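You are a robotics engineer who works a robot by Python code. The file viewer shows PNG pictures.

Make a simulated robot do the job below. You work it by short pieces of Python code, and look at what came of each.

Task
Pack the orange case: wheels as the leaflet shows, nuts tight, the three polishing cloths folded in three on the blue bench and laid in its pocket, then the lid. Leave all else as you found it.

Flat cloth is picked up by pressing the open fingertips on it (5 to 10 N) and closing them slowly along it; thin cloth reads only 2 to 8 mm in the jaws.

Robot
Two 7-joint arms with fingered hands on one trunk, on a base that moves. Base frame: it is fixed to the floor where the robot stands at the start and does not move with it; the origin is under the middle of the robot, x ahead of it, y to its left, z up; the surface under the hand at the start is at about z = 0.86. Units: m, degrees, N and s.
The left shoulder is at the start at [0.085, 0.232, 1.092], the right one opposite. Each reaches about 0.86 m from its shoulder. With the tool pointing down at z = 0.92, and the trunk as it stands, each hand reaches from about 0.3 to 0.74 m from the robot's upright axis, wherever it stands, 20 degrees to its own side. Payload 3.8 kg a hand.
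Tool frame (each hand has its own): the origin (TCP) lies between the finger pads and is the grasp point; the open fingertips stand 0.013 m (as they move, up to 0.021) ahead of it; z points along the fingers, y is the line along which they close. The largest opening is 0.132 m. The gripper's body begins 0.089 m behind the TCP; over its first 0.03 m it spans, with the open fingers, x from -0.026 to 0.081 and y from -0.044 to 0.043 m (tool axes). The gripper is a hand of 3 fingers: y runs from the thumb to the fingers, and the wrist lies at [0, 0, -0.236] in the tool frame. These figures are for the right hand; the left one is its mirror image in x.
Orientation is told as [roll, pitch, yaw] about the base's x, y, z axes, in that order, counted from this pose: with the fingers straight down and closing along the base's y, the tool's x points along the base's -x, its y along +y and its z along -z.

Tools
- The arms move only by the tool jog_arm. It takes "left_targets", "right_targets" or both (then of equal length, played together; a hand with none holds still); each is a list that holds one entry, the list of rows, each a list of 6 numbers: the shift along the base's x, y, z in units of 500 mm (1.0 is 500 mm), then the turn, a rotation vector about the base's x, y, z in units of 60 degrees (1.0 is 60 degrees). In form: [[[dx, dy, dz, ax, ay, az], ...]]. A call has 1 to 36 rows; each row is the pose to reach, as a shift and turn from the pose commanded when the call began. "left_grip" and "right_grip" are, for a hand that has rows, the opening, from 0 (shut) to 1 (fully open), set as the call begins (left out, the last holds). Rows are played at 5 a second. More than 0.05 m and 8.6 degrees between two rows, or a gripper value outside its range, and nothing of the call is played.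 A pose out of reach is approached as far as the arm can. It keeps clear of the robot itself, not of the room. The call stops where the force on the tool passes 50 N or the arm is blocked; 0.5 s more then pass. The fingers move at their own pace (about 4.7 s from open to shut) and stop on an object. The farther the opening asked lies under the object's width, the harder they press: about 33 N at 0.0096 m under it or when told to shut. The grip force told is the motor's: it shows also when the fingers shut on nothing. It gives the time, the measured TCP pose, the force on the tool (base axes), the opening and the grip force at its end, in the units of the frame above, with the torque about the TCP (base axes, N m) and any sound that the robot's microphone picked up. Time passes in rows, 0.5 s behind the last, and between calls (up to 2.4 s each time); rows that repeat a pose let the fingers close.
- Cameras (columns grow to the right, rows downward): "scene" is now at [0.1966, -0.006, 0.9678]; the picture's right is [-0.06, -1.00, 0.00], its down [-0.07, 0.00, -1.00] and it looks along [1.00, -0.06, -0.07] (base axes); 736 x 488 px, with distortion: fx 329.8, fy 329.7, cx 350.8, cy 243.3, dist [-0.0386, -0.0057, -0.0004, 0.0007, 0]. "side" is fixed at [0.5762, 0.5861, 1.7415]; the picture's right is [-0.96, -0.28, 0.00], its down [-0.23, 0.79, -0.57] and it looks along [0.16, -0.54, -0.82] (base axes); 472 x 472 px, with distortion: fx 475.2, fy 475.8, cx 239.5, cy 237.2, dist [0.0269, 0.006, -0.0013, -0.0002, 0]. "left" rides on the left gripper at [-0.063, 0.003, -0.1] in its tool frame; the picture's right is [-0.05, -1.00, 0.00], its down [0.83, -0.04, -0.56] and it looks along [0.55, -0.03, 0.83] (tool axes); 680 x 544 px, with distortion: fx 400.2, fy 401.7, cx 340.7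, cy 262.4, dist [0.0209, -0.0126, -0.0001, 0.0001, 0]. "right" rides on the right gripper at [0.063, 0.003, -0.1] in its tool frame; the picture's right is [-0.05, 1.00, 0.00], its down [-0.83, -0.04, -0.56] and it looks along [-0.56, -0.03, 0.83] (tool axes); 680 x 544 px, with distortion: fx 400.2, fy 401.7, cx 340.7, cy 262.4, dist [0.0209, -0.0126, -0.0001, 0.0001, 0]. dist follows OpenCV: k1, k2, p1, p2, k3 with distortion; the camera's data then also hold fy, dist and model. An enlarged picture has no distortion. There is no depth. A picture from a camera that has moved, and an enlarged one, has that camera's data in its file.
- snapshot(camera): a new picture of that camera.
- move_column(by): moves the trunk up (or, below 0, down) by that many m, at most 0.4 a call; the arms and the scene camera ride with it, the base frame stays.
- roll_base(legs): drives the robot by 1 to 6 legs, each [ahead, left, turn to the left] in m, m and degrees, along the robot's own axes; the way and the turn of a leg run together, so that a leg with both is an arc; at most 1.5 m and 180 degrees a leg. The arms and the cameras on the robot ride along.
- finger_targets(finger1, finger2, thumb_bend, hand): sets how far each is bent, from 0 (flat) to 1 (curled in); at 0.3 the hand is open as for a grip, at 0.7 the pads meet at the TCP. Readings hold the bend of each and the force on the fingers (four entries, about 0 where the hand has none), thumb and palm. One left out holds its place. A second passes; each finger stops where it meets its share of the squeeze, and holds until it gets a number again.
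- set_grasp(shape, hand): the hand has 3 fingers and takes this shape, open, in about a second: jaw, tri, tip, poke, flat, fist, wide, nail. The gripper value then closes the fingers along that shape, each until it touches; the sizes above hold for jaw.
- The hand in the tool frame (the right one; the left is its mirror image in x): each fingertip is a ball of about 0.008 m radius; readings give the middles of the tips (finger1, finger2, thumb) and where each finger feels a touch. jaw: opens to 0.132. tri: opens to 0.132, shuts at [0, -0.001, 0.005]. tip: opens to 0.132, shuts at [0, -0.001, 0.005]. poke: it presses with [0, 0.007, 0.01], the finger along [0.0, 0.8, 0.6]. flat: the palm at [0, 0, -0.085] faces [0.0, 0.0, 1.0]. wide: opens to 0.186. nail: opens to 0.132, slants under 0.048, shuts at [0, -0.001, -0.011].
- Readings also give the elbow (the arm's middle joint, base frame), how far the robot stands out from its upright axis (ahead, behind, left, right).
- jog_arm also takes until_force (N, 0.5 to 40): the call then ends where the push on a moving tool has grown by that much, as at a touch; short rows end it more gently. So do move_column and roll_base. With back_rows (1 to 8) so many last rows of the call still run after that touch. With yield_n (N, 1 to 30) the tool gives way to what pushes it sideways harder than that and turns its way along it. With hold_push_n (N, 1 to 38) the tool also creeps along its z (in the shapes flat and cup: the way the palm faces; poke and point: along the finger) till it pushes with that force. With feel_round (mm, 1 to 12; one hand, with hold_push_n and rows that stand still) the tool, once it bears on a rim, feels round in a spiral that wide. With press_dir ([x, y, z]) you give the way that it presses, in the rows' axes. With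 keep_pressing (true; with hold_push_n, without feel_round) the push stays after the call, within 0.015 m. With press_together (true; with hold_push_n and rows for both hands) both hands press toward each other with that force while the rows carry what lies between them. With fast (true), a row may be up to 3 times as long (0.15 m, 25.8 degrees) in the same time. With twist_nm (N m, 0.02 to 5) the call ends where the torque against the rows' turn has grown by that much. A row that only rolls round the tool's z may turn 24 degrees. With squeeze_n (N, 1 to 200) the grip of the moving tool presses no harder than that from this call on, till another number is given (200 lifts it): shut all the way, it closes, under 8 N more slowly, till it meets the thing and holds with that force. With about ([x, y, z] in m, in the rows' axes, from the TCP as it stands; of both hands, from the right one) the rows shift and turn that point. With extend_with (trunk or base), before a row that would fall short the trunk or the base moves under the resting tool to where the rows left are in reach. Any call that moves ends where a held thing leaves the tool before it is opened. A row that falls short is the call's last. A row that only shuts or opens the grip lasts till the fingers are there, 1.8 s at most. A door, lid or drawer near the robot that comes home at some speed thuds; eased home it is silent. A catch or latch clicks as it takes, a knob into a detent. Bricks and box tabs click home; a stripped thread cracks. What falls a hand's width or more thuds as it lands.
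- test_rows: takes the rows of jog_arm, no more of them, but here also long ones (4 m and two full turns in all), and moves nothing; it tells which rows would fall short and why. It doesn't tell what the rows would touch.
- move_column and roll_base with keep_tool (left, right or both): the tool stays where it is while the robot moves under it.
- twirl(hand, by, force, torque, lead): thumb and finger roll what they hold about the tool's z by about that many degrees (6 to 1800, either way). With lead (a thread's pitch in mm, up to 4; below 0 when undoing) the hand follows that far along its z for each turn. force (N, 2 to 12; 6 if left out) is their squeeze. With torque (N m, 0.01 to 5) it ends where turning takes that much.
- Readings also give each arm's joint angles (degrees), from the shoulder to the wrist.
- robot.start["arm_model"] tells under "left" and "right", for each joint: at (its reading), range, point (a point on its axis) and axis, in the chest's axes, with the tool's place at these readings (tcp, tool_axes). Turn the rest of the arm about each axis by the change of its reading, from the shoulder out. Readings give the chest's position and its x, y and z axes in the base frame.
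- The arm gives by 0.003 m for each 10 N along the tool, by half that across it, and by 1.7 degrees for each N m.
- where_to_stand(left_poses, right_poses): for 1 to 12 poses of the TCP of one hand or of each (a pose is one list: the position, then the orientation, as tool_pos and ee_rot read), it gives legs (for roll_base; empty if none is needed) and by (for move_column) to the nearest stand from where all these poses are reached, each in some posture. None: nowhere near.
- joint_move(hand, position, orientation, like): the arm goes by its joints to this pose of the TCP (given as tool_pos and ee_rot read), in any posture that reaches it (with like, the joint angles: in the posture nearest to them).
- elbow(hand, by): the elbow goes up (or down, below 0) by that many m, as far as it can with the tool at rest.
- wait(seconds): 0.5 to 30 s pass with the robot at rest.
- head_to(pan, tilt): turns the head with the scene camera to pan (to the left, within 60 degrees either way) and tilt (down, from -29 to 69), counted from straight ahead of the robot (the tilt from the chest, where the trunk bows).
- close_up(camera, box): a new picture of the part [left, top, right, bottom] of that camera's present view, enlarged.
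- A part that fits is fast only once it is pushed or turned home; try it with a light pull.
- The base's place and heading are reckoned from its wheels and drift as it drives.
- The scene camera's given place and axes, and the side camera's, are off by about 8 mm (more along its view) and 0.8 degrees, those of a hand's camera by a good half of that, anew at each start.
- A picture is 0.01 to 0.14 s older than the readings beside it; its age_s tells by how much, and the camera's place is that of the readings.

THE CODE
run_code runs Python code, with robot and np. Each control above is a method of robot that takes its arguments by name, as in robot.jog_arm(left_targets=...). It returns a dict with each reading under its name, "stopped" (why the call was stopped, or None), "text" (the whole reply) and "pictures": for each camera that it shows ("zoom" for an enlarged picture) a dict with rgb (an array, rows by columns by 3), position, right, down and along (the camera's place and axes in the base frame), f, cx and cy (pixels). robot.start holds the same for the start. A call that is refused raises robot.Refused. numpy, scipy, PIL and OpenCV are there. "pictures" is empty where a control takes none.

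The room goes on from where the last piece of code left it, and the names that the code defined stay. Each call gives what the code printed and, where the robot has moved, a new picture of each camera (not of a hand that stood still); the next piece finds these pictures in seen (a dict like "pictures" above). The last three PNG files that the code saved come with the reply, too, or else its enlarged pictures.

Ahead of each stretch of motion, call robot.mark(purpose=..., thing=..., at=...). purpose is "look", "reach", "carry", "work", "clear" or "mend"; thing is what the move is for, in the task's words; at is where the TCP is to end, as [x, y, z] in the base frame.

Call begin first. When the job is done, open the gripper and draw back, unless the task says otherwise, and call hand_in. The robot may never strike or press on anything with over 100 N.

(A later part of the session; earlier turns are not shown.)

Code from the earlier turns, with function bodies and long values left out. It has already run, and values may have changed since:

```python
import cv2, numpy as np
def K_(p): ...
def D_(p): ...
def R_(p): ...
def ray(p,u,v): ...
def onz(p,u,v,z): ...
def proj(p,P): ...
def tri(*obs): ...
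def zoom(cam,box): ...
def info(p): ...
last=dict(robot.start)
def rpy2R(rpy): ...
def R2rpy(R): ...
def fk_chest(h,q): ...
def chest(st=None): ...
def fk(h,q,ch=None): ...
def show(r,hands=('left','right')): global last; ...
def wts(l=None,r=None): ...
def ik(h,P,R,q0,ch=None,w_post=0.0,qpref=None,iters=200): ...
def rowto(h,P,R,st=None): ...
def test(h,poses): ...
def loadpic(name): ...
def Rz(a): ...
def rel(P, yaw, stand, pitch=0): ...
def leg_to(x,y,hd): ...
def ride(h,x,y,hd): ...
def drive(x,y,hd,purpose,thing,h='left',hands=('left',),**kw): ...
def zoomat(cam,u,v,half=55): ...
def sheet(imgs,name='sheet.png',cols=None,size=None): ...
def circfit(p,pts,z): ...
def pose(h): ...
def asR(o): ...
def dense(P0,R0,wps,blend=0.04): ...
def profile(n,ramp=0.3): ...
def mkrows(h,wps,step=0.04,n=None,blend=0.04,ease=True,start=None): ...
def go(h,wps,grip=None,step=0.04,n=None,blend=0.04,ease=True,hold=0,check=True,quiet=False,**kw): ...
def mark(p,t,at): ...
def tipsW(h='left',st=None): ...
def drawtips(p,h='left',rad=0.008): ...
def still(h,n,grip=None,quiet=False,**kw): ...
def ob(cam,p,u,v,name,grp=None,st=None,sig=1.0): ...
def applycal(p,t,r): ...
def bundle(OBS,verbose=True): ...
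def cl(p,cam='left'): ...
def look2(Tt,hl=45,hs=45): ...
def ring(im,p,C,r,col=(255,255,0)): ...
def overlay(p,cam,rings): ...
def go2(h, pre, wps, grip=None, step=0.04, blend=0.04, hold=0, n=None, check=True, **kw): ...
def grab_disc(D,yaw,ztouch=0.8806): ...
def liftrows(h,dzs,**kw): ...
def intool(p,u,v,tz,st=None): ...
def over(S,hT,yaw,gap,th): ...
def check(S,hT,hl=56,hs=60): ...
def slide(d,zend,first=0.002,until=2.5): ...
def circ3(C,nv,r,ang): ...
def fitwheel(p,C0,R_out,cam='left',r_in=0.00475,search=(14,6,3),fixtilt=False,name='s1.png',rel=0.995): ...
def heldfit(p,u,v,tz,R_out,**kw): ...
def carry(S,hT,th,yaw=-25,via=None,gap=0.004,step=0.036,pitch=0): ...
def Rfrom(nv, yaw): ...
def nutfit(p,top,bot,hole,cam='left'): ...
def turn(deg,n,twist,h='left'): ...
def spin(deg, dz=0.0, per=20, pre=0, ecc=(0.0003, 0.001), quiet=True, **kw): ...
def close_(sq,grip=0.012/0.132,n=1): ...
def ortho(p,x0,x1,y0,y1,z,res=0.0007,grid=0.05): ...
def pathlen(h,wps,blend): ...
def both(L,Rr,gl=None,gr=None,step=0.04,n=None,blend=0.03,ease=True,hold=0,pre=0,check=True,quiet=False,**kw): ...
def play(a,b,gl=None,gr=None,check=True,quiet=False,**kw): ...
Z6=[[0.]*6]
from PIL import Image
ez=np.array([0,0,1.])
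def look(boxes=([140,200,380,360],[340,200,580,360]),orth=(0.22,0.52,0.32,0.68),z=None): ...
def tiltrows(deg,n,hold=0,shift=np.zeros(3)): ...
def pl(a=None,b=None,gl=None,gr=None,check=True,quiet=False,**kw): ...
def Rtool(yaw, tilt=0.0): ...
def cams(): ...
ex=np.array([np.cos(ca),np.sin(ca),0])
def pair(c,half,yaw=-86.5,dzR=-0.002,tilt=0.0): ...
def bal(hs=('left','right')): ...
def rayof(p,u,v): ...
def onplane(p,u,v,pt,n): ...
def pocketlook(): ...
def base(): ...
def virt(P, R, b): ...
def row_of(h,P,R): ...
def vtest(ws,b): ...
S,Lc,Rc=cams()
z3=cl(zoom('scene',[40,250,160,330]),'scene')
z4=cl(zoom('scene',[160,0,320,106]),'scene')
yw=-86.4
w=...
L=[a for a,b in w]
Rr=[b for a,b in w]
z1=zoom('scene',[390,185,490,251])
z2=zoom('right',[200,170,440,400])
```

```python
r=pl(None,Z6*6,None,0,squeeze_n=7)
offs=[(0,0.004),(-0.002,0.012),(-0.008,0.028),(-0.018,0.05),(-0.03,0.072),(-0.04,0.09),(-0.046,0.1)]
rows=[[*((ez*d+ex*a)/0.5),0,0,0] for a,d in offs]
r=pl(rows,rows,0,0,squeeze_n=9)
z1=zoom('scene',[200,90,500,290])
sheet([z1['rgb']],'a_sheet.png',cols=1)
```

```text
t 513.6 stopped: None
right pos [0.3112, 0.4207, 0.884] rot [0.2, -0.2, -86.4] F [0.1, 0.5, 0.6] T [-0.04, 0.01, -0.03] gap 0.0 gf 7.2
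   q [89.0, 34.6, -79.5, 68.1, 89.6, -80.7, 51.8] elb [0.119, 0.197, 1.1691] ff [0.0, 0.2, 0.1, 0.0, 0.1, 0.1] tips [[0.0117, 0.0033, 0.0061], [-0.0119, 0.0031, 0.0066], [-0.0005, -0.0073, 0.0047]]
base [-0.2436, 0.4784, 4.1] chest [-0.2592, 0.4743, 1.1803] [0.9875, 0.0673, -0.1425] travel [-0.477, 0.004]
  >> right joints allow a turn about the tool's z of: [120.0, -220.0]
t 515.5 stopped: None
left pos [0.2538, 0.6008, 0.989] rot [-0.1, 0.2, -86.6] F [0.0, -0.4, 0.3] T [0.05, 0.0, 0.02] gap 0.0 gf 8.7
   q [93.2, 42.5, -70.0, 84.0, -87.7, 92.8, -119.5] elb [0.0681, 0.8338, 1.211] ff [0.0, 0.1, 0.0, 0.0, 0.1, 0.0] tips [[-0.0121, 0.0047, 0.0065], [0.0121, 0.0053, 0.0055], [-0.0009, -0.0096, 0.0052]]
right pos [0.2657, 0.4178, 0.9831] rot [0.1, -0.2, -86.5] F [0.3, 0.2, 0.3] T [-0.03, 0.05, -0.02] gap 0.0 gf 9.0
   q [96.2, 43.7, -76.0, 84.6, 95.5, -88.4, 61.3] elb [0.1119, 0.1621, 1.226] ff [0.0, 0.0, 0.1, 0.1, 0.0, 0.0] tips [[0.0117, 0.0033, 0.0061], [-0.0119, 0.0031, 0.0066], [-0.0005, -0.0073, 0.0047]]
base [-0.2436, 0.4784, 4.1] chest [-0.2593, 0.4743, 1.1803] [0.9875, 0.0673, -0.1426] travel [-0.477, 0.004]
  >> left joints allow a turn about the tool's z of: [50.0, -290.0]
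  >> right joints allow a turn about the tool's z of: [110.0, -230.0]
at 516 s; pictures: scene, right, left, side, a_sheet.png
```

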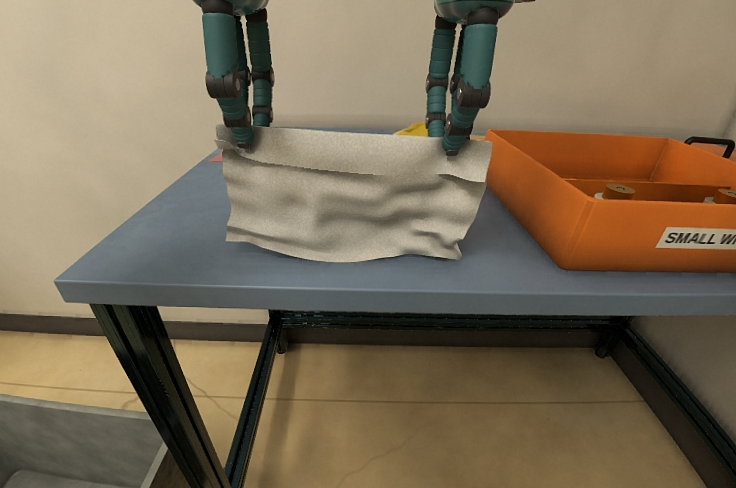

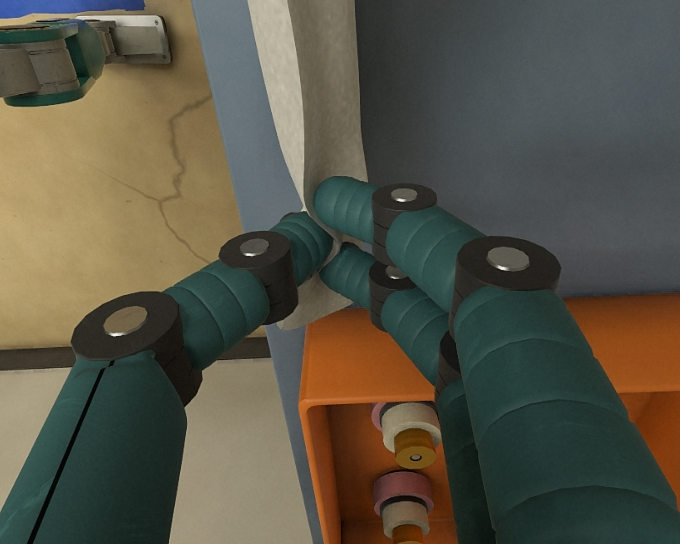

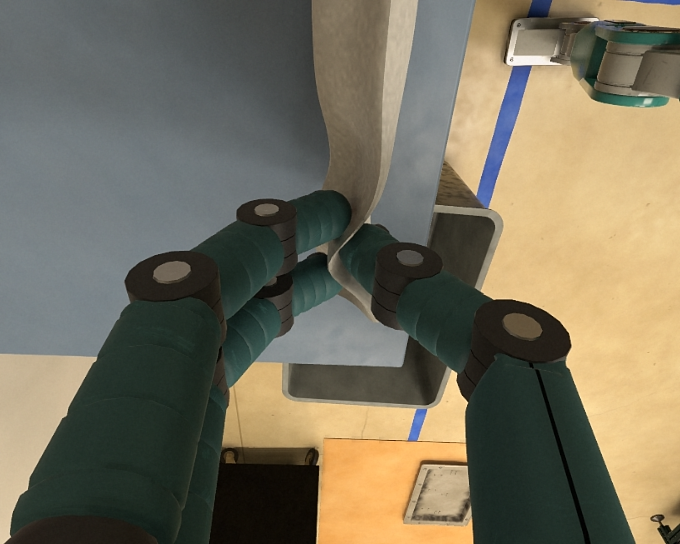

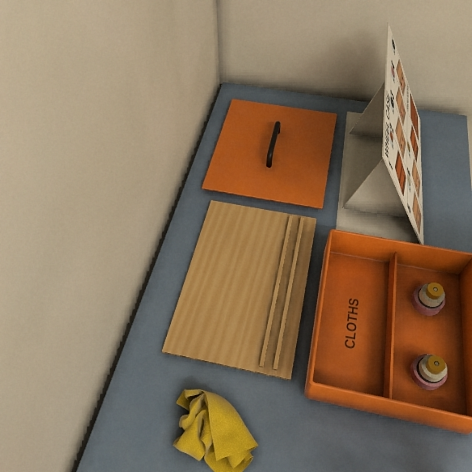

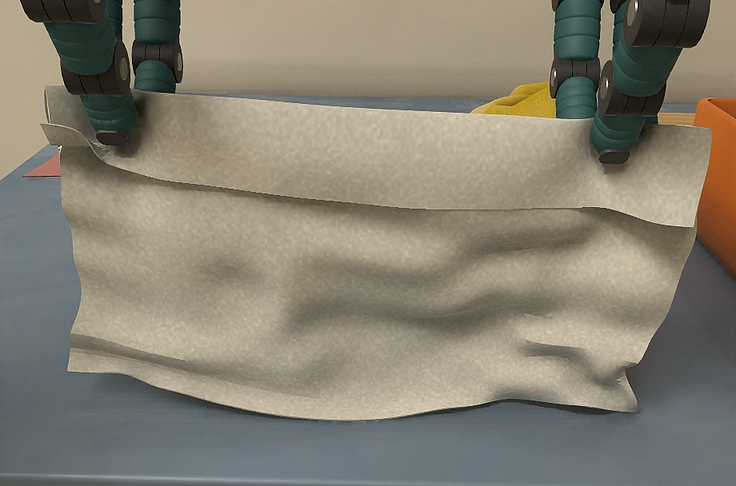

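```python
yw=-86.3
w=[pair([0.225,0.508,0.998],0.0915,yw,-0.004),pair([0.178,0.505,0.985],0.0915,yw,-0.004),pair([0.18,0.505,0.958],0.0915,yw,-0.003),pair([0.215,0.507,0.94],0.0915,yw,-0.002),pair([0.25,0.509,0.912],0.0915,yw,-0.002),pair([0.272,0.511,0.888],0.0915,yw,-0.002)]
L=[a for a,b in w]; Rr=[b for a,b in w]
mark('mend','beige polishing cloth: lay its free edge over the edge of the bench',L[-1][0])
r=both(L,Rr,step=0.018,blend=0.015)
p=look(boxes=([200,190,370,303],[330,190,500,303]),orth=(0.12,0.36,0.34,0.68))
```

```text
t 520.0 stopped: None
left pos [0.2661, 0.602, 0.8879] rot [0.2, -0.2, -86.1] F [-0.3, -0.3, 0.4] T [0.05, -0.08, 0.02] gap 0.0 gf 8.8
   q [85.1, 38.3, -74.1, 79.3, -95.0, 83.9, -121.9] elb [0.0681, 0.826, 1.157] ff [0.0, 0.0, 0.0, 0.0, 0.0, 0.0] tips [[-0.0121, 0.0047, 0.0065], [0.0121, 0.0053, 0.0055], [-0.0009, -0.0096, 0.0052]]
right pos [0.2778, 0.4197, 0.8866] rot [-0.1, 0.2, -86.1] F [0.1, -0.2, 0.1] T [0.03, 0.02, -0.03] gap 0.0 gf 9.0
   q [88.7, 38.9, -80.3, 79.0, 89.6, -79.9, 58.1] elb [0.1151, 0.174, 1.1751] ff [0.0, 0.1, 0.0, 0.0, 0.0, 0.0] tips [[0.0117, 0.0033, 0.0061], [-0.0119, 0.0031, 0.0066], [-0.0005, -0.0073, 0.0047]]
base [-0.2436, 0.4784, 4.1] chest [-0.2596, 0.4742, 1.1805] [0.9877, 0.0673, -0.1414] travel [-0.477, 0.004]
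  >> left joints allow a turn about the tool's z of: [50.0, -290.0]
  >> right joints allow a turn about the tool's z of: [110.0, -230.0]
at 520 s; pictures: scene, right, left, side, a_sheet.png, a_ortho.png
```

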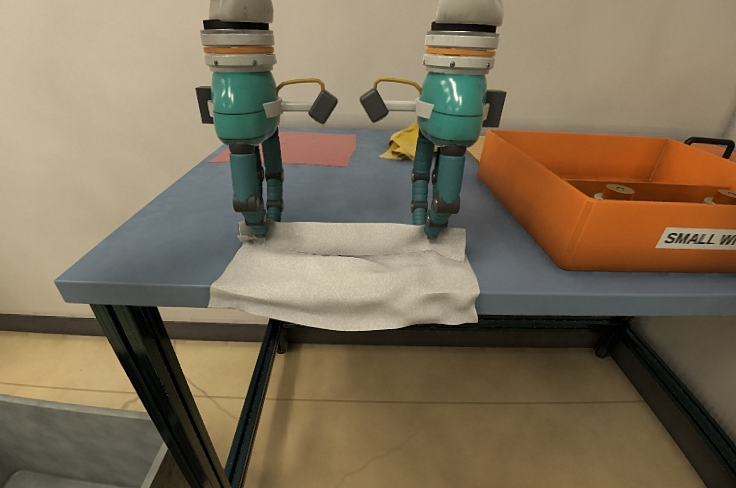

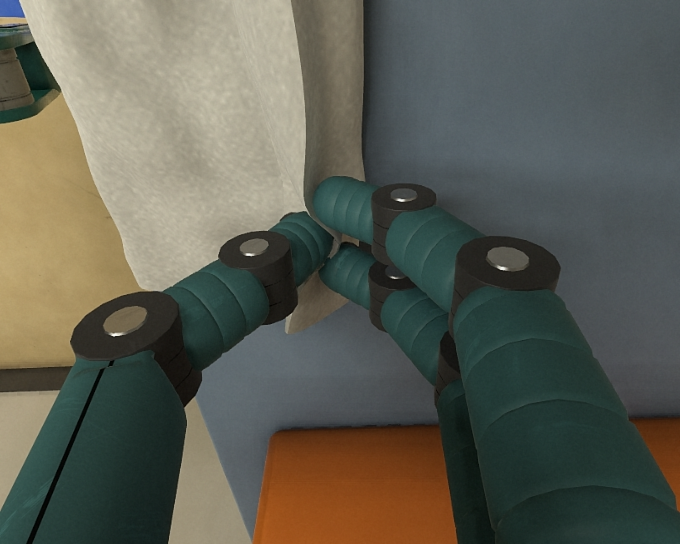

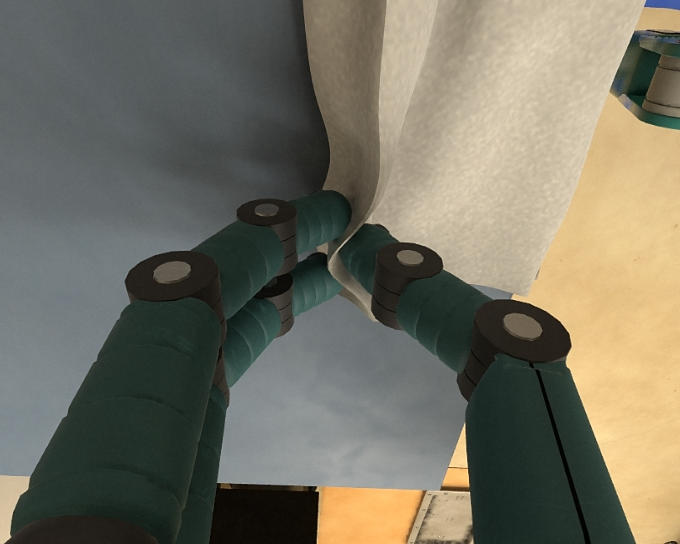

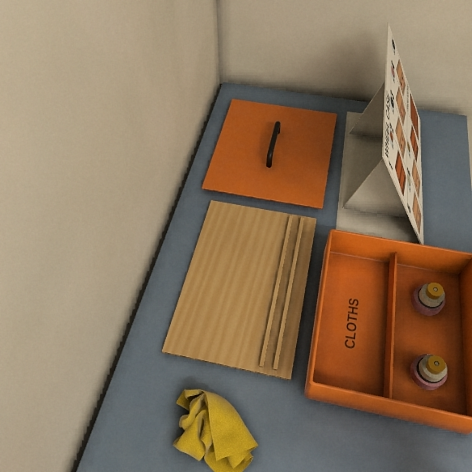

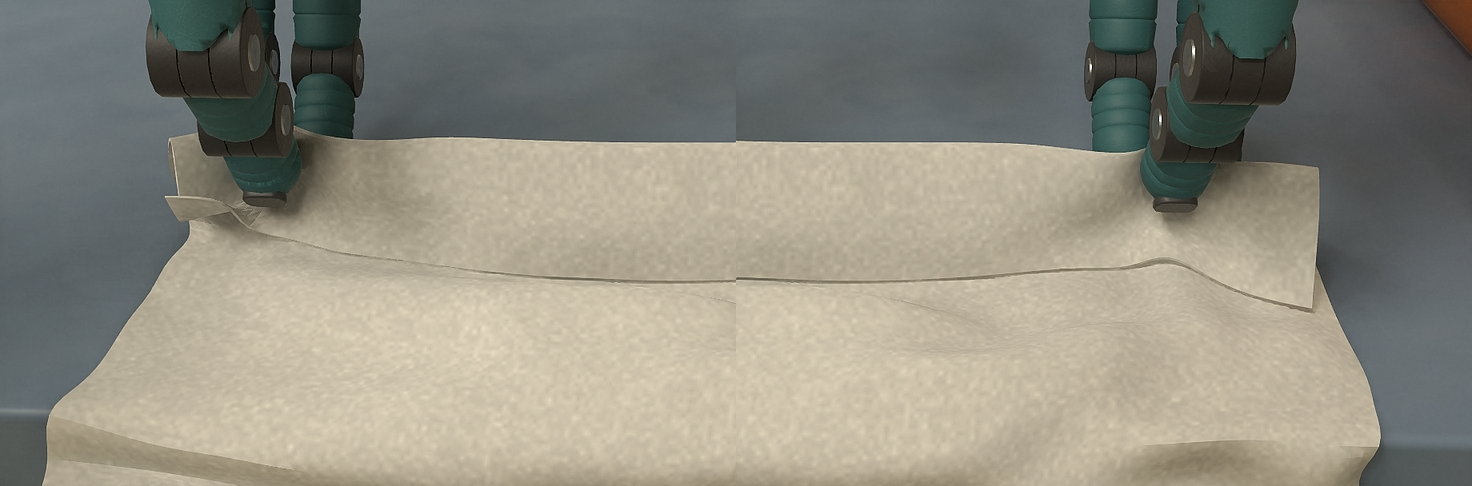

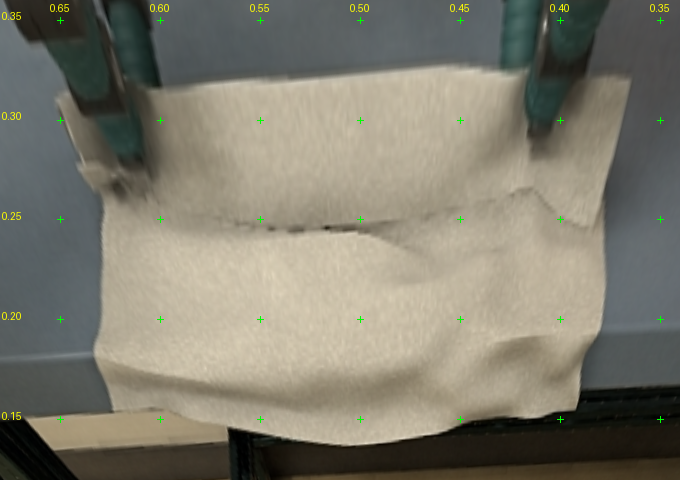

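```python
S,Lc,Rc=cams()
def trirow(pA,ptsA,pB,ptsB):
    # match two polylines by smallest ray gap
    out=[]
    B=np.array(ptsB,float); t=np.r_[0,np.cumsum(np.linalg.norm(np.diff(B,axis=0),axis=1))]
    Bd=np.c_[np.interp(np.linspace(0,t[-1],200),t,B[:,0]),np.interp(np.linspace(0,t[-1],200),t,B[:,1])]
    for u,v in ptsA:
        res=[tri((pA,u,v),(pB,*b)) for b in Bd]
        i=int(np.argmin([sum(r[1]) for r in res])); out.append((res[i][0],res[i][1][0]))
    return out
print('L corner',tri((S,210,306),(Lc,528,295)),'R corner',tri((S,478,321),(Rc,139,290)))
for q in trirow(S,[(235,307),(255,313),(275,319)],Lc,[(528,295),(555,235),(585,175),(608,100),(645,0)]): print('L',q)
for q in trirow(S,[(455,323),(435,323),(415,324)],Rc,[(139,290),(120,245),(97,185),(62,95),(25,10)]): print('R',q)
z1=zoom('scene',[190,255,350,361]); z2=zoom('scene',[340,255,500,361]); sheet([z1['rgb'],z2['rgb']],'a_sheet.png')
```

```text
L corner (array([0.1731, 0.6354, 0.8454]), [0.0034, 0.0034]) R corner (array([0.1869, 0.372 , 0.836 ]), [0.007, 0.007])
L (array([0.1721, 0.6077, 0.8452]), 0.0)
L (array([0.1692, 0.5881, 0.842 ]), 0.0)
L (array([0.168 , 0.5694, 0.8372]), 0.0)
R (array([0.1809, 0.4009, 0.8327]), 0.0001)
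R (array([0.18  , 0.4196, 0.8324]), 0.0001)
R (array([0.1783, 0.4387, 0.8313]), 0.0001)
at 520 s; pictures: a_sheet.png
```

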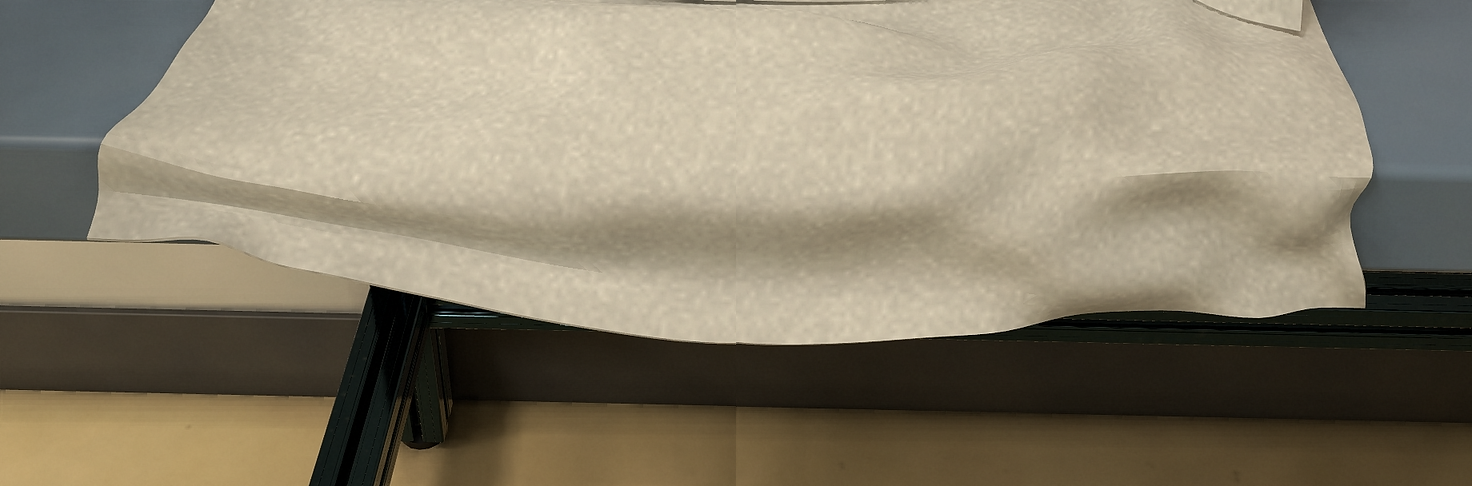

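```python
fs=[0.35,0.8,1]
r=pl([[*((-ex*0.009-ez*0.004)*f/0.5),0,0,0] for f in fs],[[*((ex*0.003-ez*0.004)*f/0.5),0,0,0] for f in fs],quiet=True)
mark('clear','beige polishing cloth: let go',np.array(last['left_tool_pos'])+[0,0,0.03])
rows=[[0,0,d/0.5,0,0,0] for d in (0,0,0,0.003,0.012,0.024)]
r=pl(rows,rows,0.042/0.132,0.042/0.132,quiet=True)
def edge_x(y): return 0.195-(y-0.5)*np.tan(np.radians(3.7))
yw=-86.3
xe=edge_x(0.507)
w=[pair([xe+0.03,0.509,0.93],0.098,yw,-0.002,-12),pair([xe-0.03,0.505,0.91],0.10,yw,-0.002,-42),pair([xe-0.058,0.503,0.87],0.10,yw,-0.002,-66),pair([xe-0.05,0.504,0.853],0.10,yw,-0.002,-70)]
L=[a for a,b in w]; Rr=[b for a,b in w]
mark('mend','beige polishing cloth: take its overhanging edge',[xe-0.014,0.605,0.853])
r=both(L,Rr,step=0.02,blend=0.02)
```

```text
t 520.9 stopped: None
left pos [0.2576, 0.6021, 0.8837] rot [0.2, -0.2, -86.1] F [0.0, -0.5, 0.6] T [0.05, -0.04, 0.02] gap 0.0 gf 9.0
   q [84.4, 39.1, -74.3, 81.8, -95.4, 83.5, -120.2] elb [0.066, 0.831, 1.155] ff [0.0, 0.1, 0.1, 0.1, 0.1, 0.1] tips [[-0.0121, 0.0047, 0.0065], [0.0121, 0.0053, 0.0055], [-0.0009, -0.0096, 0.0052]]
right pos [0.2805, 0.42, 0.8828] rot [-0.1, 0.2, -86.0] F [0.1, 0.3, 0.6] T [-0.03, 0.03, -0.03] gap 0.0 gf 9.1
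   q [88.4, 38.4, -80.3, 78.0, 89.4, -79.7, 57.6] elb [0.1161, 0.1758, 1.172] ff [0.0, 0.0, 0.0, 0.0, 0.0, 0.0] tips [[0.0117, 0.0033, 0.0061], [-0.0119, 0.0031, 0.0066], [-0.0005, -0.0073, 0.0047]]
base [-0.2436, 0.4784, 4.1] chest [-0.2594, 0.4743, 1.1804] [0.9876, 0.0673, -0.1416] travel [-0.477, 0.004]
  >> left joints allow a turn about the tool's z of: [50.0, -290.0]
  >> right joints allow a turn about the tool's z of: [110.0, -230.0]
t 523.4 stopped: None
left pos [0.2574, 0.6014, 0.9076] rot [0.2, -0.2, -86.1] F [-0.3, -0.4, 0.6] T [0.08, -0.05, 0.02] gap 0.0418 gf 0.1
   q [86.3, 40.0, -73.2, 82.8, -93.8, 85.6, -119.9] elb [0.067, 0.833, 1.167] ff [0.1, 0.0, 0.0, 0.0, 0.0, 0.0] tips [[-0.0126, 0.0294, 0.0051], [0.0127, 0.0287, 0.0048], [-0.0002, -0.0297, 0.0045]]
right pos [0.2806, 0.4198, 0.9066] rot [-0.1, 0.2, -86.1] F [0.2, 0.0, 0.1] T [-0.02, 0.03, -0.03] gap 0.041 gf 0.0
   q [90.1, 39.4, -79.0, 79.0, 90.7, -81.9, 57.8] elb [0.1161, 0.1729, 1.184] ff [0.1, 0.0, 0.0, 0.0, 0.0, 0.0] tips [[0.0119, 0.0285, 0.0047], [-0.0117, 0.0292, 0.0053], [-0.0001, -0.0299, 0.0039]]
base [-0.2436, 0.4784, 4.1] chest [-0.2592, 0.4743, 1.1804] [0.9876, 0.0673, -0.142] travel [-0.477, 0.004]
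  >> left joints allow a turn about the tool's z of: [50.0, -290.0]
  >> right joints allow a turn about the tool's z of: [110.0, -230.0]
t 529.1 stopped: None
left pos [0.1383, 0.6041, 0.8533] rot [69.8, -0.2, -86.3] F [-4.9, -1.1, 1.5] T [0.03, -0.02, 0.14] gap 0.0418 gf 0.1
   q [100.4, 10.2, -140.7, 128.0, -163.0, 111.7, -11.6] elb [0.0868, 0.668, 1.168] ff [0.1, 0.1, 0.0, 0.0, 0.0, 0.0] tips [[-0.0126, 0.0294, 0.0051], [0.0127, 0.0287, 0.0048], [-0.0002, -0.0297, 0.0045]]
right pos [0.1509, 0.4043, 0.8511] rot [70.0, 0.2, -86.2] F [0.1, -0.1, 0.7] T [-0.04, 0.14, -0.03] gap 0.041 gf 0.0
   q [73.3, 32.0, -115.8, 128.2, -13.9, -113.4, 126.3] elb [0.09, 0.1738, 1.063] ff [0.0, 0.0, 0.1, 0.0, 0.0, 0.0] tips [[0.0127, 0.0294, 0.0054], [-0.0117, 0.0292, 0.0053], [-0.0001, -0.0299, 0.0039]]
base [-0.2436, 0.4784, 4.1] chest [-0.259, 0.4742, 1.1802] [0.9874, 0.0673, -0.1435] travel [-0.477, 0.004]
  >> left joints allow a turn about the tool's z of: [170.0, -180.0]
  >> right joints allow a turn about the tool's z of: [140.0, -350.0]
at 529 s; pictures: scene, right, left, side
```

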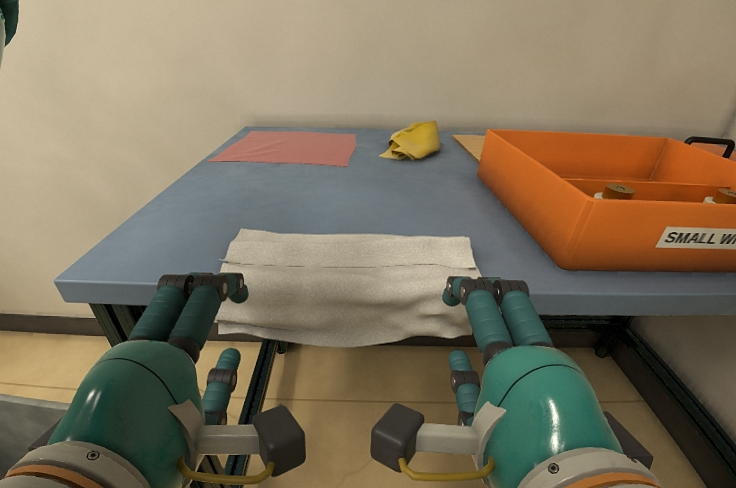

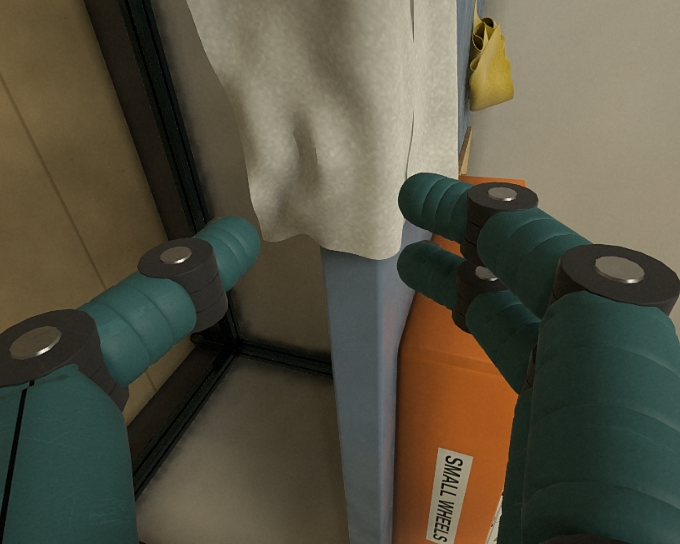

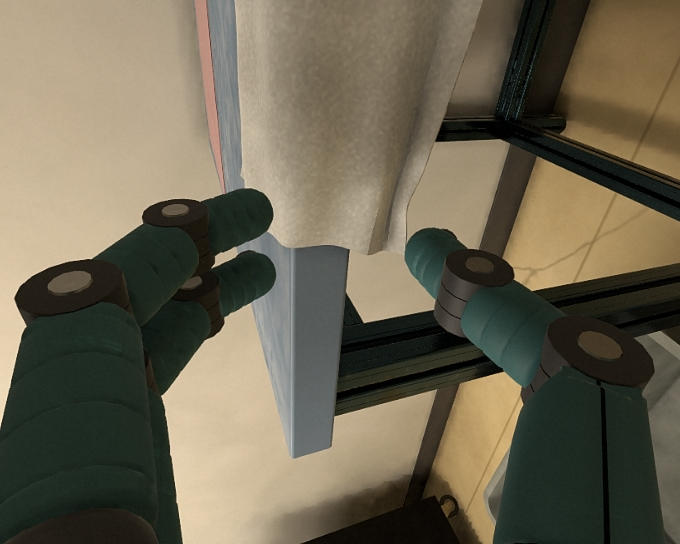

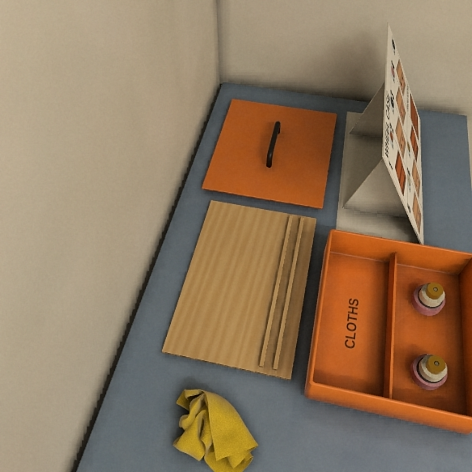

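```python
S,Lc,Rc=cams()
sd=robot.snapshot(camera='side')['pictures']['side']
sheet([S['rgb'],sd['rgb'],Lc['rgb'],Rc['rgb']],'a_sheet.png',cols=2)
for k in ['left_tool_pos','left_ee_rot','right_tool_pos','right_ee_rot','left_wrist_force','right_wrist_force','left_joint angles','right_joint angles','robot x, y, heading','head pan, tilt','left_elbow','right_elbow','chest position']: print(k,last[k])
```

```text
left_tool_pos [0.1383, 0.6041, 0.8533]
left_ee_rot [69.8, -0.2, -86.3]
right_tool_pos [0.1509, 0.4043, 0.8511]
right_ee_rot [70.0, 0.2, -86.2]
left_wrist_force [-4.9, -1.1, 1.5]
right_wrist_force [0.1, -0.1, 0.7]
left_joint angles [100.4, 10.2, -140.7, 128.0, -163.0, 111.7, -11.6]
right_joint angles [73.3, 32.0, -115.8, 128.2, -13.9, -113.4, 126.3]
robot x, y, heading [-0.2436, 0.4784, 4.1]
head pan, tilt [-0.1, 32.1]
left_elbow [0.0868, 0.668, 1.168]
right_elbow [0.09, 0.1738, 1.063]
chest position [-0.259, 0.4742, 1.1802]
at 529 s; pictures: a_sheet.png
```

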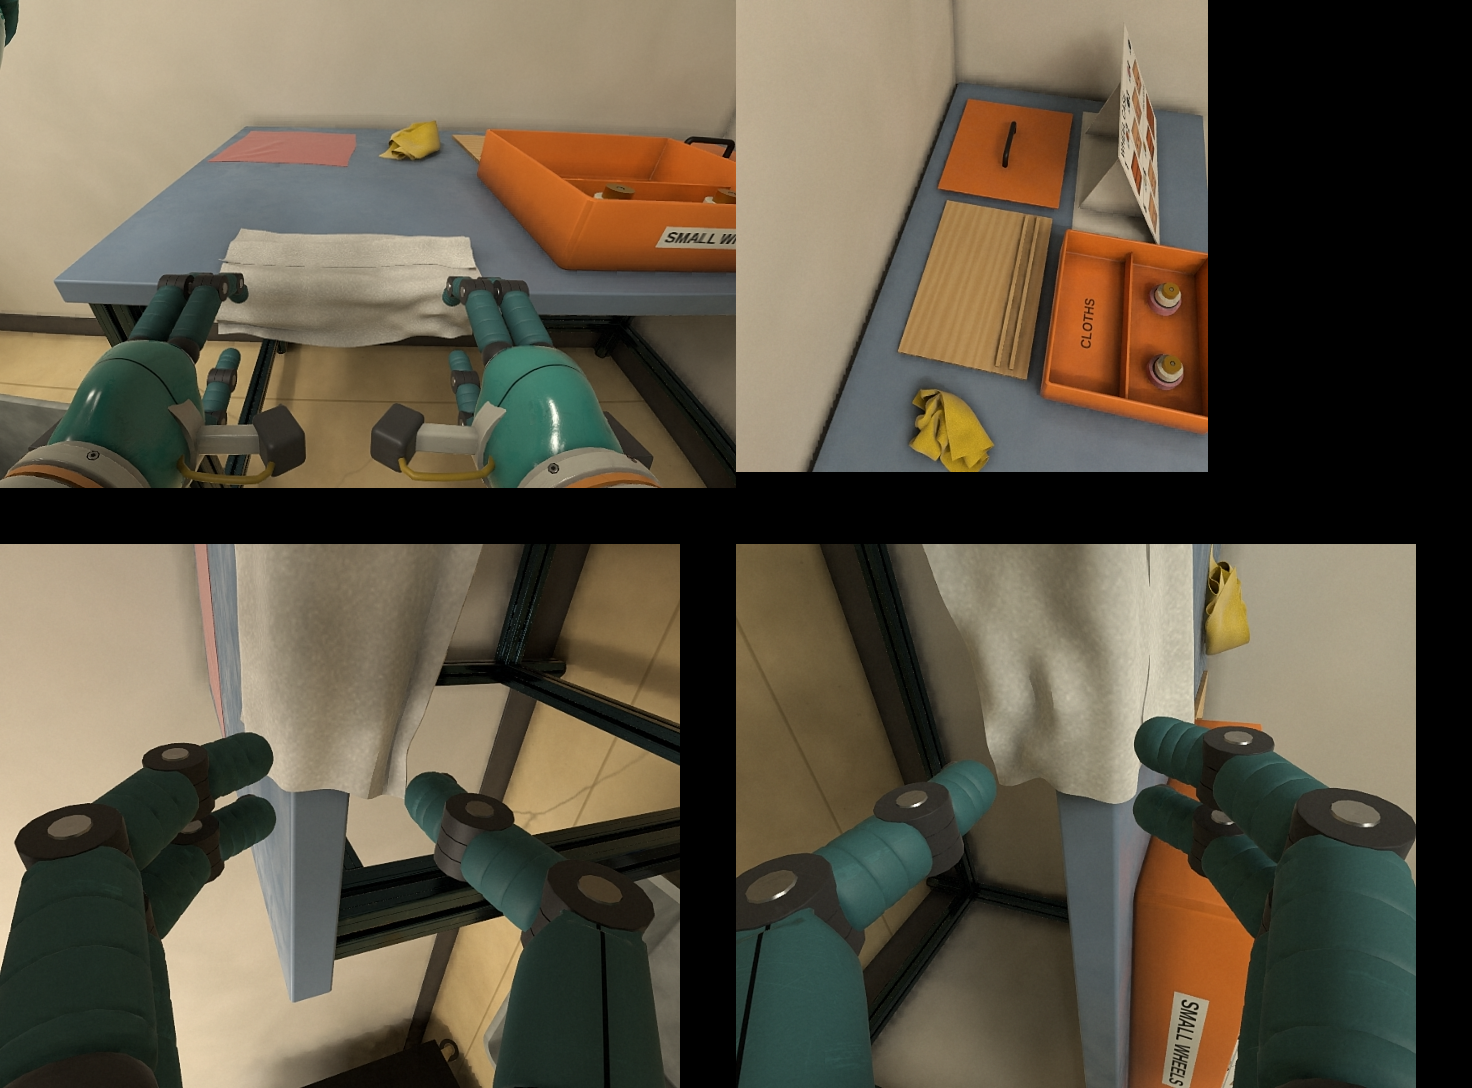

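```python
z1=zoom('scene',[180,210,360,360]); z2=zoom('scene',[330,210,510,360])
z3=zoom('left',[200,0,520,300]); z4=zoom('right',[160,0,480,300])
sheet([z1['rgb'],z2['rgb'],z3['rgb'],z4['rgb']],'a_sheet.png',cols=2)
print(z1['rgb'].shape,z3['rgb'].shape)
sc=[(219,333),(240,335),(270,338),(300,342),(330,346),(350,347),(380,344),(410,339),(440,336),(466,335)]
for X,e in trirow(Lc,[(405,250),(407,215),(415,185),(435,125),(455,65),(474,8)],S,sc): print('L',X.round(4),e,'dx edge %.4f'%(X[0]-edge_x(X[1])))
for X,e in trirow(Rc,[(258,240),(252,205),(245,170),(235,130),(215,90),(195,30)],S,sc): print('R',X.round(4),e,'dx edge %.4f'%(X[0]-edge_x(X[1])))
```

```text
(486, 736, 3) (545, 680, 3)
L [0.1728 0.6325 0.8057] 0.0015 dx edge -0.0136
L [0.1722 0.6151 0.8075] 0.0 dx edge -0.0154
L [0.1733 0.6018 0.8057] 0.0001 dx edge -0.0151
L [0.1783 0.5789 0.7987] 0.0002 dx edge -0.0116
L [0.1812 0.5581 0.7935] 0.0001 dx edge -0.0100
L [0.1832 0.5405 0.7894] 0.0 dx edge -0.0092
R [0.1996 0.3774 0.7962] 0.0017 dx edge -0.0033
R [0.2029 0.3917 0.7924] 0.0001 dx edge 0.0009
R [0.198 0.41  0.795] 0.0002 dx edge -0.0029
R [0.193  0.4277 0.7966] 0.0002 dx edge -0.0067
R [0.1996 0.4413 0.7855] 0.0003 dx edge 0.0008
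R [0.1929 0.4616 0.7865] 0.0 dx edge -0.0046
at 529 s; pictures: a_sheet.png
```

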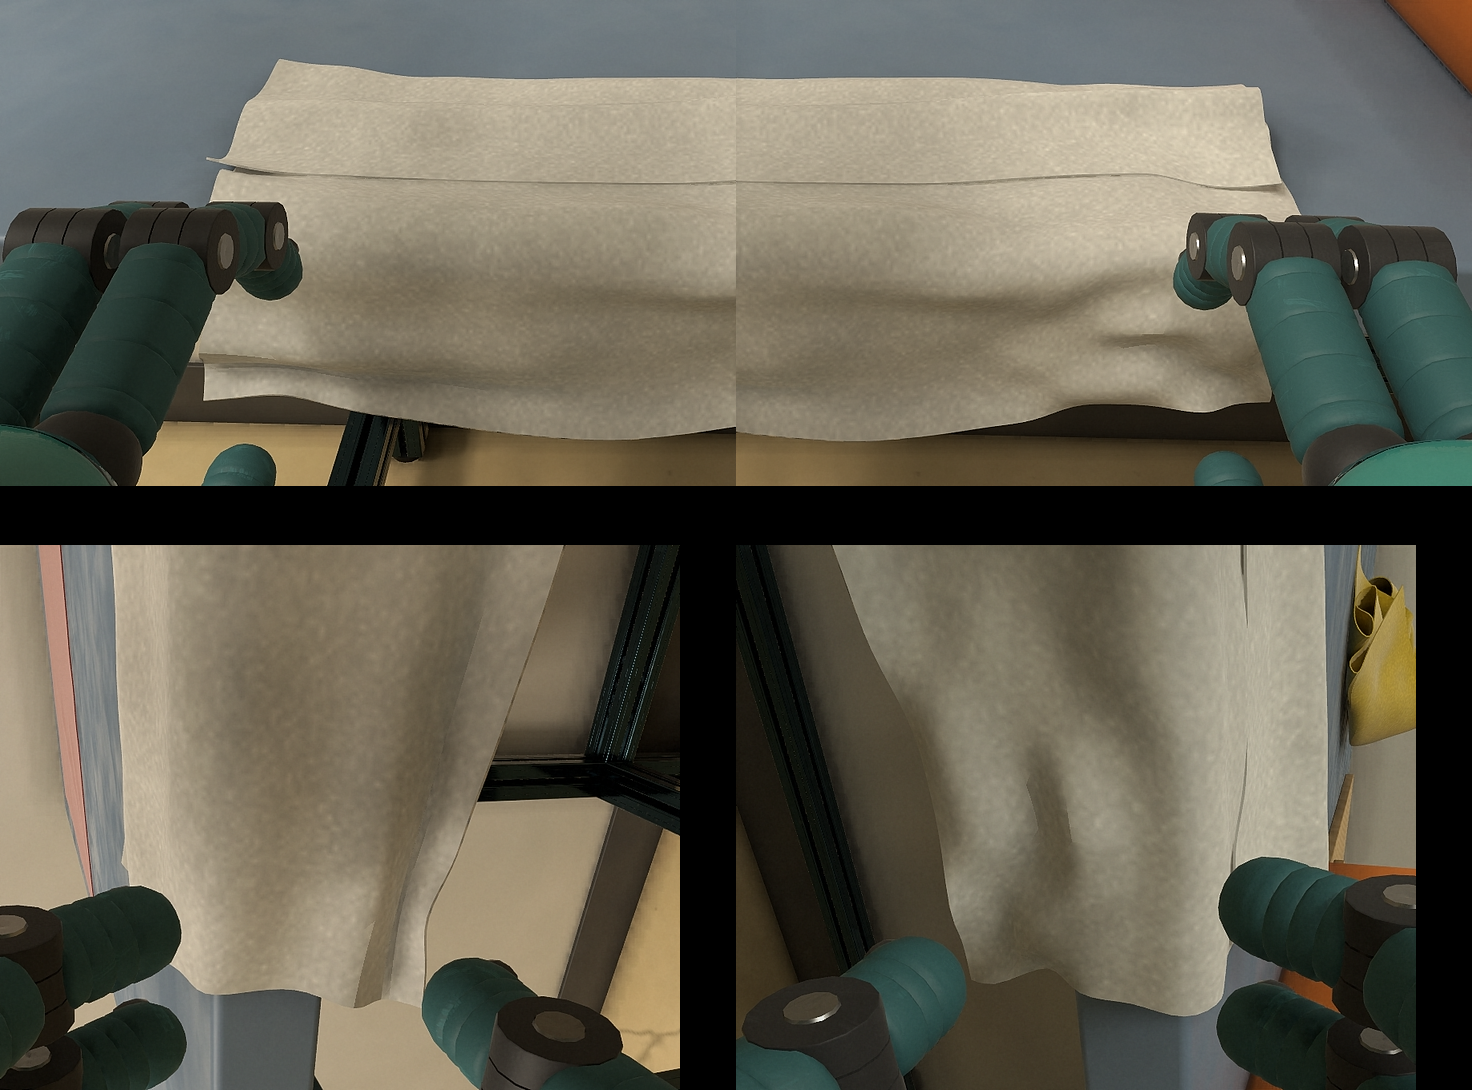

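```python
def zp(z,cam='scene'): return cl(z,cam)
Z1,Z2=zp(z1),zp(z2)
for nm,p,pts in (('far',Z1,[(280,60),(400,75),(560,77),(730,79)]),('far',Z2,[(200,78),(400,85),(524,87)]),('crease',Z1,[(250,100),(500,103),(730,104)]),('flap',Z1,[(208,158),(270,172),(500,180),(730,182)]),('flap',Z2,[(200,181),(400,175),(545,185)])):
    for u,v in pts:
        print(nm,[onz(p,u,v,z).round(3)[:2] for z in (0.860,0.866,0.872,0.878)])
print(S['position'])
z3=zoom('left',[90,0,210,260]); z4=zoom('right',[380,0,500,270])
sheet([z3['rgb'],z4['rgb']],'a_sheet.png',cols=2)
Image.fromarray(ortho(S,0.17,0.37,0.33,0.68,0.862,0.0004)).save('a_ortho.png')
```

```text
far [array([0.293, 0.641]), array([0.282, 0.637]), array([0.272, 0.632]), array([0.261, 0.627])]
far [array([0.286, 0.593]), array([0.275, 0.59 ]), array([0.265, 0.587]), array([0.255, 0.584])]
far [array([0.29 , 0.533]), array([0.279, 0.532]), array([0.269, 0.531]), array([0.259, 0.529])]
far [array([0.294, 0.47 ]), array([0.284, 0.47 ]), array([0.273, 0.471]), array([0.263, 0.472])]
far [array([0.294, 0.486]), array([0.283, 0.486]), array([0.273, 0.486]), array([0.262, 0.486])]
far [array([0.295, 0.411]), array([0.285, 0.414]), array([0.274, 0.416]), array([0.264, 0.418])]
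far [array([0.298, 0.365]), array([0.288, 0.369]), array([0.277, 0.373]), array([0.266, 0.376])]
crease [array([0.263, 0.642]), array([0.253, 0.637]), array([0.244, 0.632]), array([0.234, 0.628])]
crease [array([0.269, 0.553]), array([0.259, 0.551]), array([0.25 , 0.549]), array([0.24 , 0.547])]
crease [array([0.276, 0.47 ]), array([0.266, 0.471]), array([0.256, 0.471]), array([0.246, 0.472])]
flap [array([0.226, 0.642]), array([0.218, 0.637]), array([0.209, 0.632]), array([0.201, 0.628])]
flap [array([0.22 , 0.619]), array([0.212, 0.615]), array([0.204, 0.611]), array([0.195, 0.607])]
flap [array([0.222, 0.545]), array([0.214, 0.543]), array([0.206, 0.541]), array([0.197, 0.54 ])]
flap [array([0.228, 0.471]), array([0.219, 0.472]), array([0.211, 0.472]), array([0.202, 0.473])]
flap [array([0.227, 0.485]), array([0.219, 0.485]), array([0.21 , 0.485]), array([0.202, 0.485])]
flap [array([0.236, 0.42 ]), array([0.228, 0.422]), array([0.219, 0.424]), array([0.21 , 0.426])]
flap [array([0.235, 0.374]), array([0.226, 0.377]), array([0.217, 0.381]), array([0.209, 0.384])]
[-0.0501  0.4891  1.0569]
at 529 s; pictures: a_sheet.png, a_ortho.png
```

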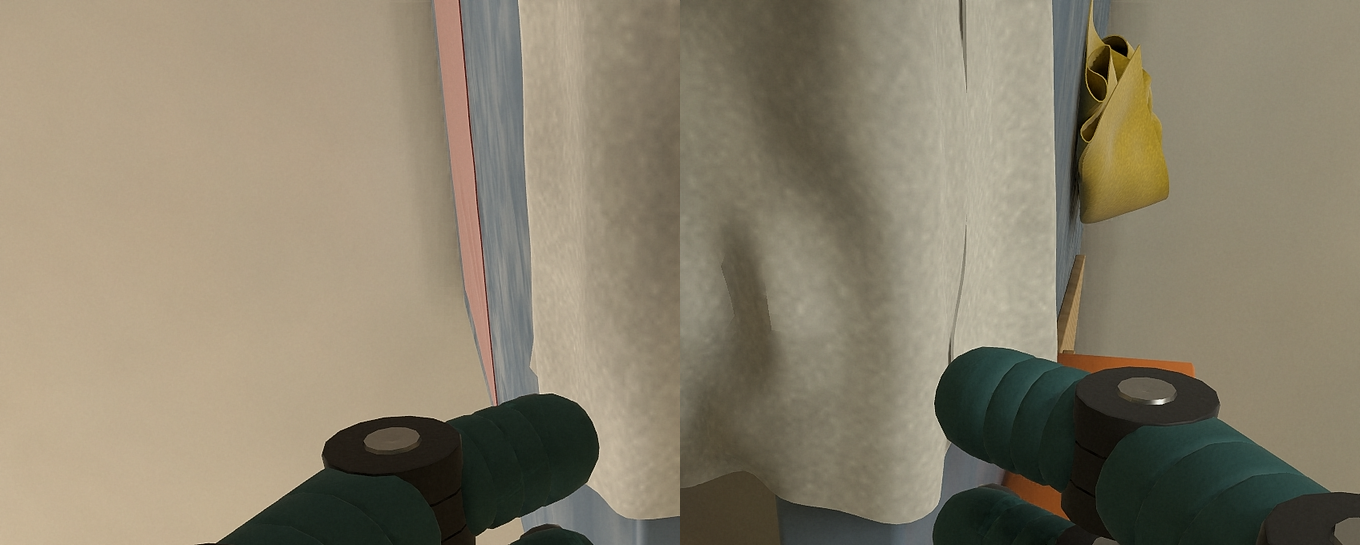

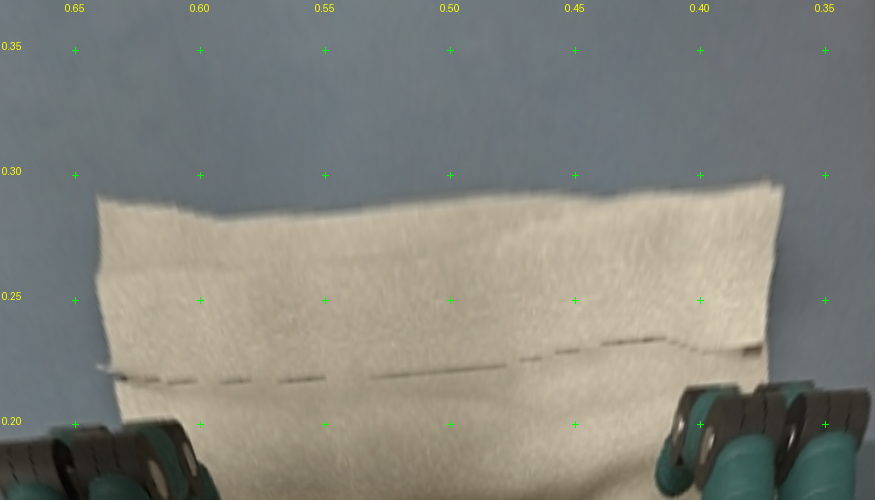

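```python
A37=np.radians(3.7); exb=np.array([np.cos(A37),np.sin(A37),0]); eyb=np.array([-np.sin(A37),np.cos(A37),0])
def pp(s,z,th,yc=0.504,half=0.10,dzR=-0.002,ds=0.0):
    c=np.array([edge_x(yc),yc,z])+exb*s
    L,R=pair(c,half,yaw=-86.3,dzR=dzR,tilt=-th)
    return (L[0]+exb*ds,L[1]),(R[0]-exb*ds,R[1])
def seq(ws): return [w[0] for w in ws],[w[1] for w in ws]
ws=[pp(-0.035,0.905,55),pp(0.02,0.915,20),pp(0.042,0.90,2),pp(0.042,0.884,2)]
for b in (-0.2436,-0.26,-0.28):
    print(b,vtest(ws+[pp(0.078,0.878,2),pp(0.05,0.91,10),pp(-0.04,0.88,55),pp(-0.02,0.85,58),pp(-0.04,0.88,50),pp(0.0,0.95,15),pp(0.07,0.885,-10),pp(0.10,0.885,-10)],np.array([b,0.4784,4.1])))
print(ws[-1])
```

```text
-0.2436 every row is in reach
left fingertips at the last pose, as now bent (base frame): [[0.316, 0.6, 0.875], [0.315, 0.624, 0.875], [0.258, 0.609, 0.886]]
right fingertips at the last pose, as now bent (base frame): [[0.328, 0.425, 0.873], [0.329, 0.401, 0.873], [0.271, 0.409, 0.884]]
-0.26 every row is in reach
left fingertips at the last pose, as now bent (base frame): [[0.333, 0.6, 0.875], [0.331, 0.624, 0.875], [0.274, 0.609, 0.886]]
right fingertips at the last pose, as now bent (base frame): [[0.344, 0.425, 0.873], [0.346, 0.401, 0.873], [0.287, 0.409, 0.884]]
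-0.28 every row is in reach
left fingertips at the last pose, as now bent (base frame): [[0.353, 0.6, 0.875], [0.351, 0.624, 0.875], [0.294, 0.609, 0.886]]
right fingertips at the last pose, as now bent (base frame): [[0.364, 0.425, 0.873], [0.366, 0.401, 0.873], [0.307, 0.409, 0.884]]
((array([0.2302, 0.6065, 0.884 ]), array([[-0.0645,  0.9973,  0.0348],
       [ 0.9979,  0.0645,  0.0023],
       [ 0.    ,  0.0349, -0.9994]])), (array([0.2431, 0.4069, 0.882 ]), array([[-0.0645,  0.9973,  0.0348],
       [ 0.9979,  0.0645,  0.0023],
       [ 0.    ,  0.0349, -0.9994]])))
at 529 s; pictures: scene, side
```

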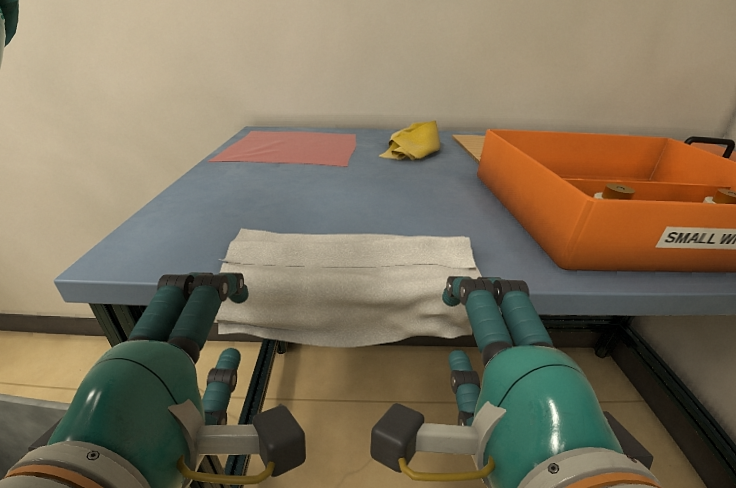

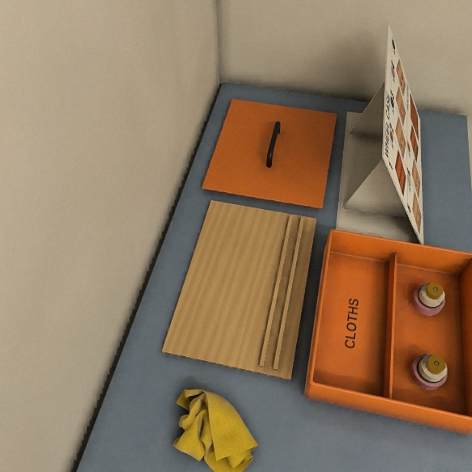

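```python
mark('mend','beige polishing cloth',ws[-1][0][0])
r=both(*seq(ws),step=0.03,blend=0.02,hold=2)
F0={h:np.array(last[h+'_wrist_force']) for h in ('left','right')}; T0={h:np.array(last[h+'_torque']) for h in ('left','right')}
```

```text
t 533.2 stopped: None
left pos [0.2299, 0.6062, 0.8839] rot [2.0, 0.2, -86.5] F [-0.3, -0.5, 0.6] T [0.08, -0.06, 0.03] gap 0.0418 gf 0.2
   q [112.4, 39.8, -117.6, 91.7, -69.7, 52.3, -117.9] elb [0.066, 0.7961, 1.2901] ff [0.1, 0.0, 0.0, 0.1, 0.1, 0.1] tips [[-0.0126, 0.0294, 0.0051], [0.0127, 0.0287, 0.0048], [-0.0002, -0.0297, 0.0045]]
right pos [0.2432, 0.4073, 0.8821] rot [2.0, 0.0, -86.2] F [0.2, 0.0, 0.6] T [-0.01, 0.03, -0.02] gap 0.041 gf 0.0
   q [89.4, 44.5, -84.3, 92.2, 87.7, -75.8, 66.6] elb [0.1082, 0.145, 1.1881] ff [0.0, 0.0, 0.0, 0.1, 0.0, 0.0] tips [[0.0127, 0.0294, 0.0054], [-0.0117, 0.0292, 0.0053], [-0.0001, -0.0299, 0.0039]]
base [-0.2436, 0.4784, 4.1] chest [-0.2597, 0.4743, 1.1808] [0.9879, 0.0673, -0.1397] travel [-0.477, 0.004]
  >> left joints allow a turn about the tool's z of: [50.0, -310.0]
  >> right joints allow a turn about the tool's z of: [100.0, -230.0]
at 533 s; pictures: scene, right, left, side
```

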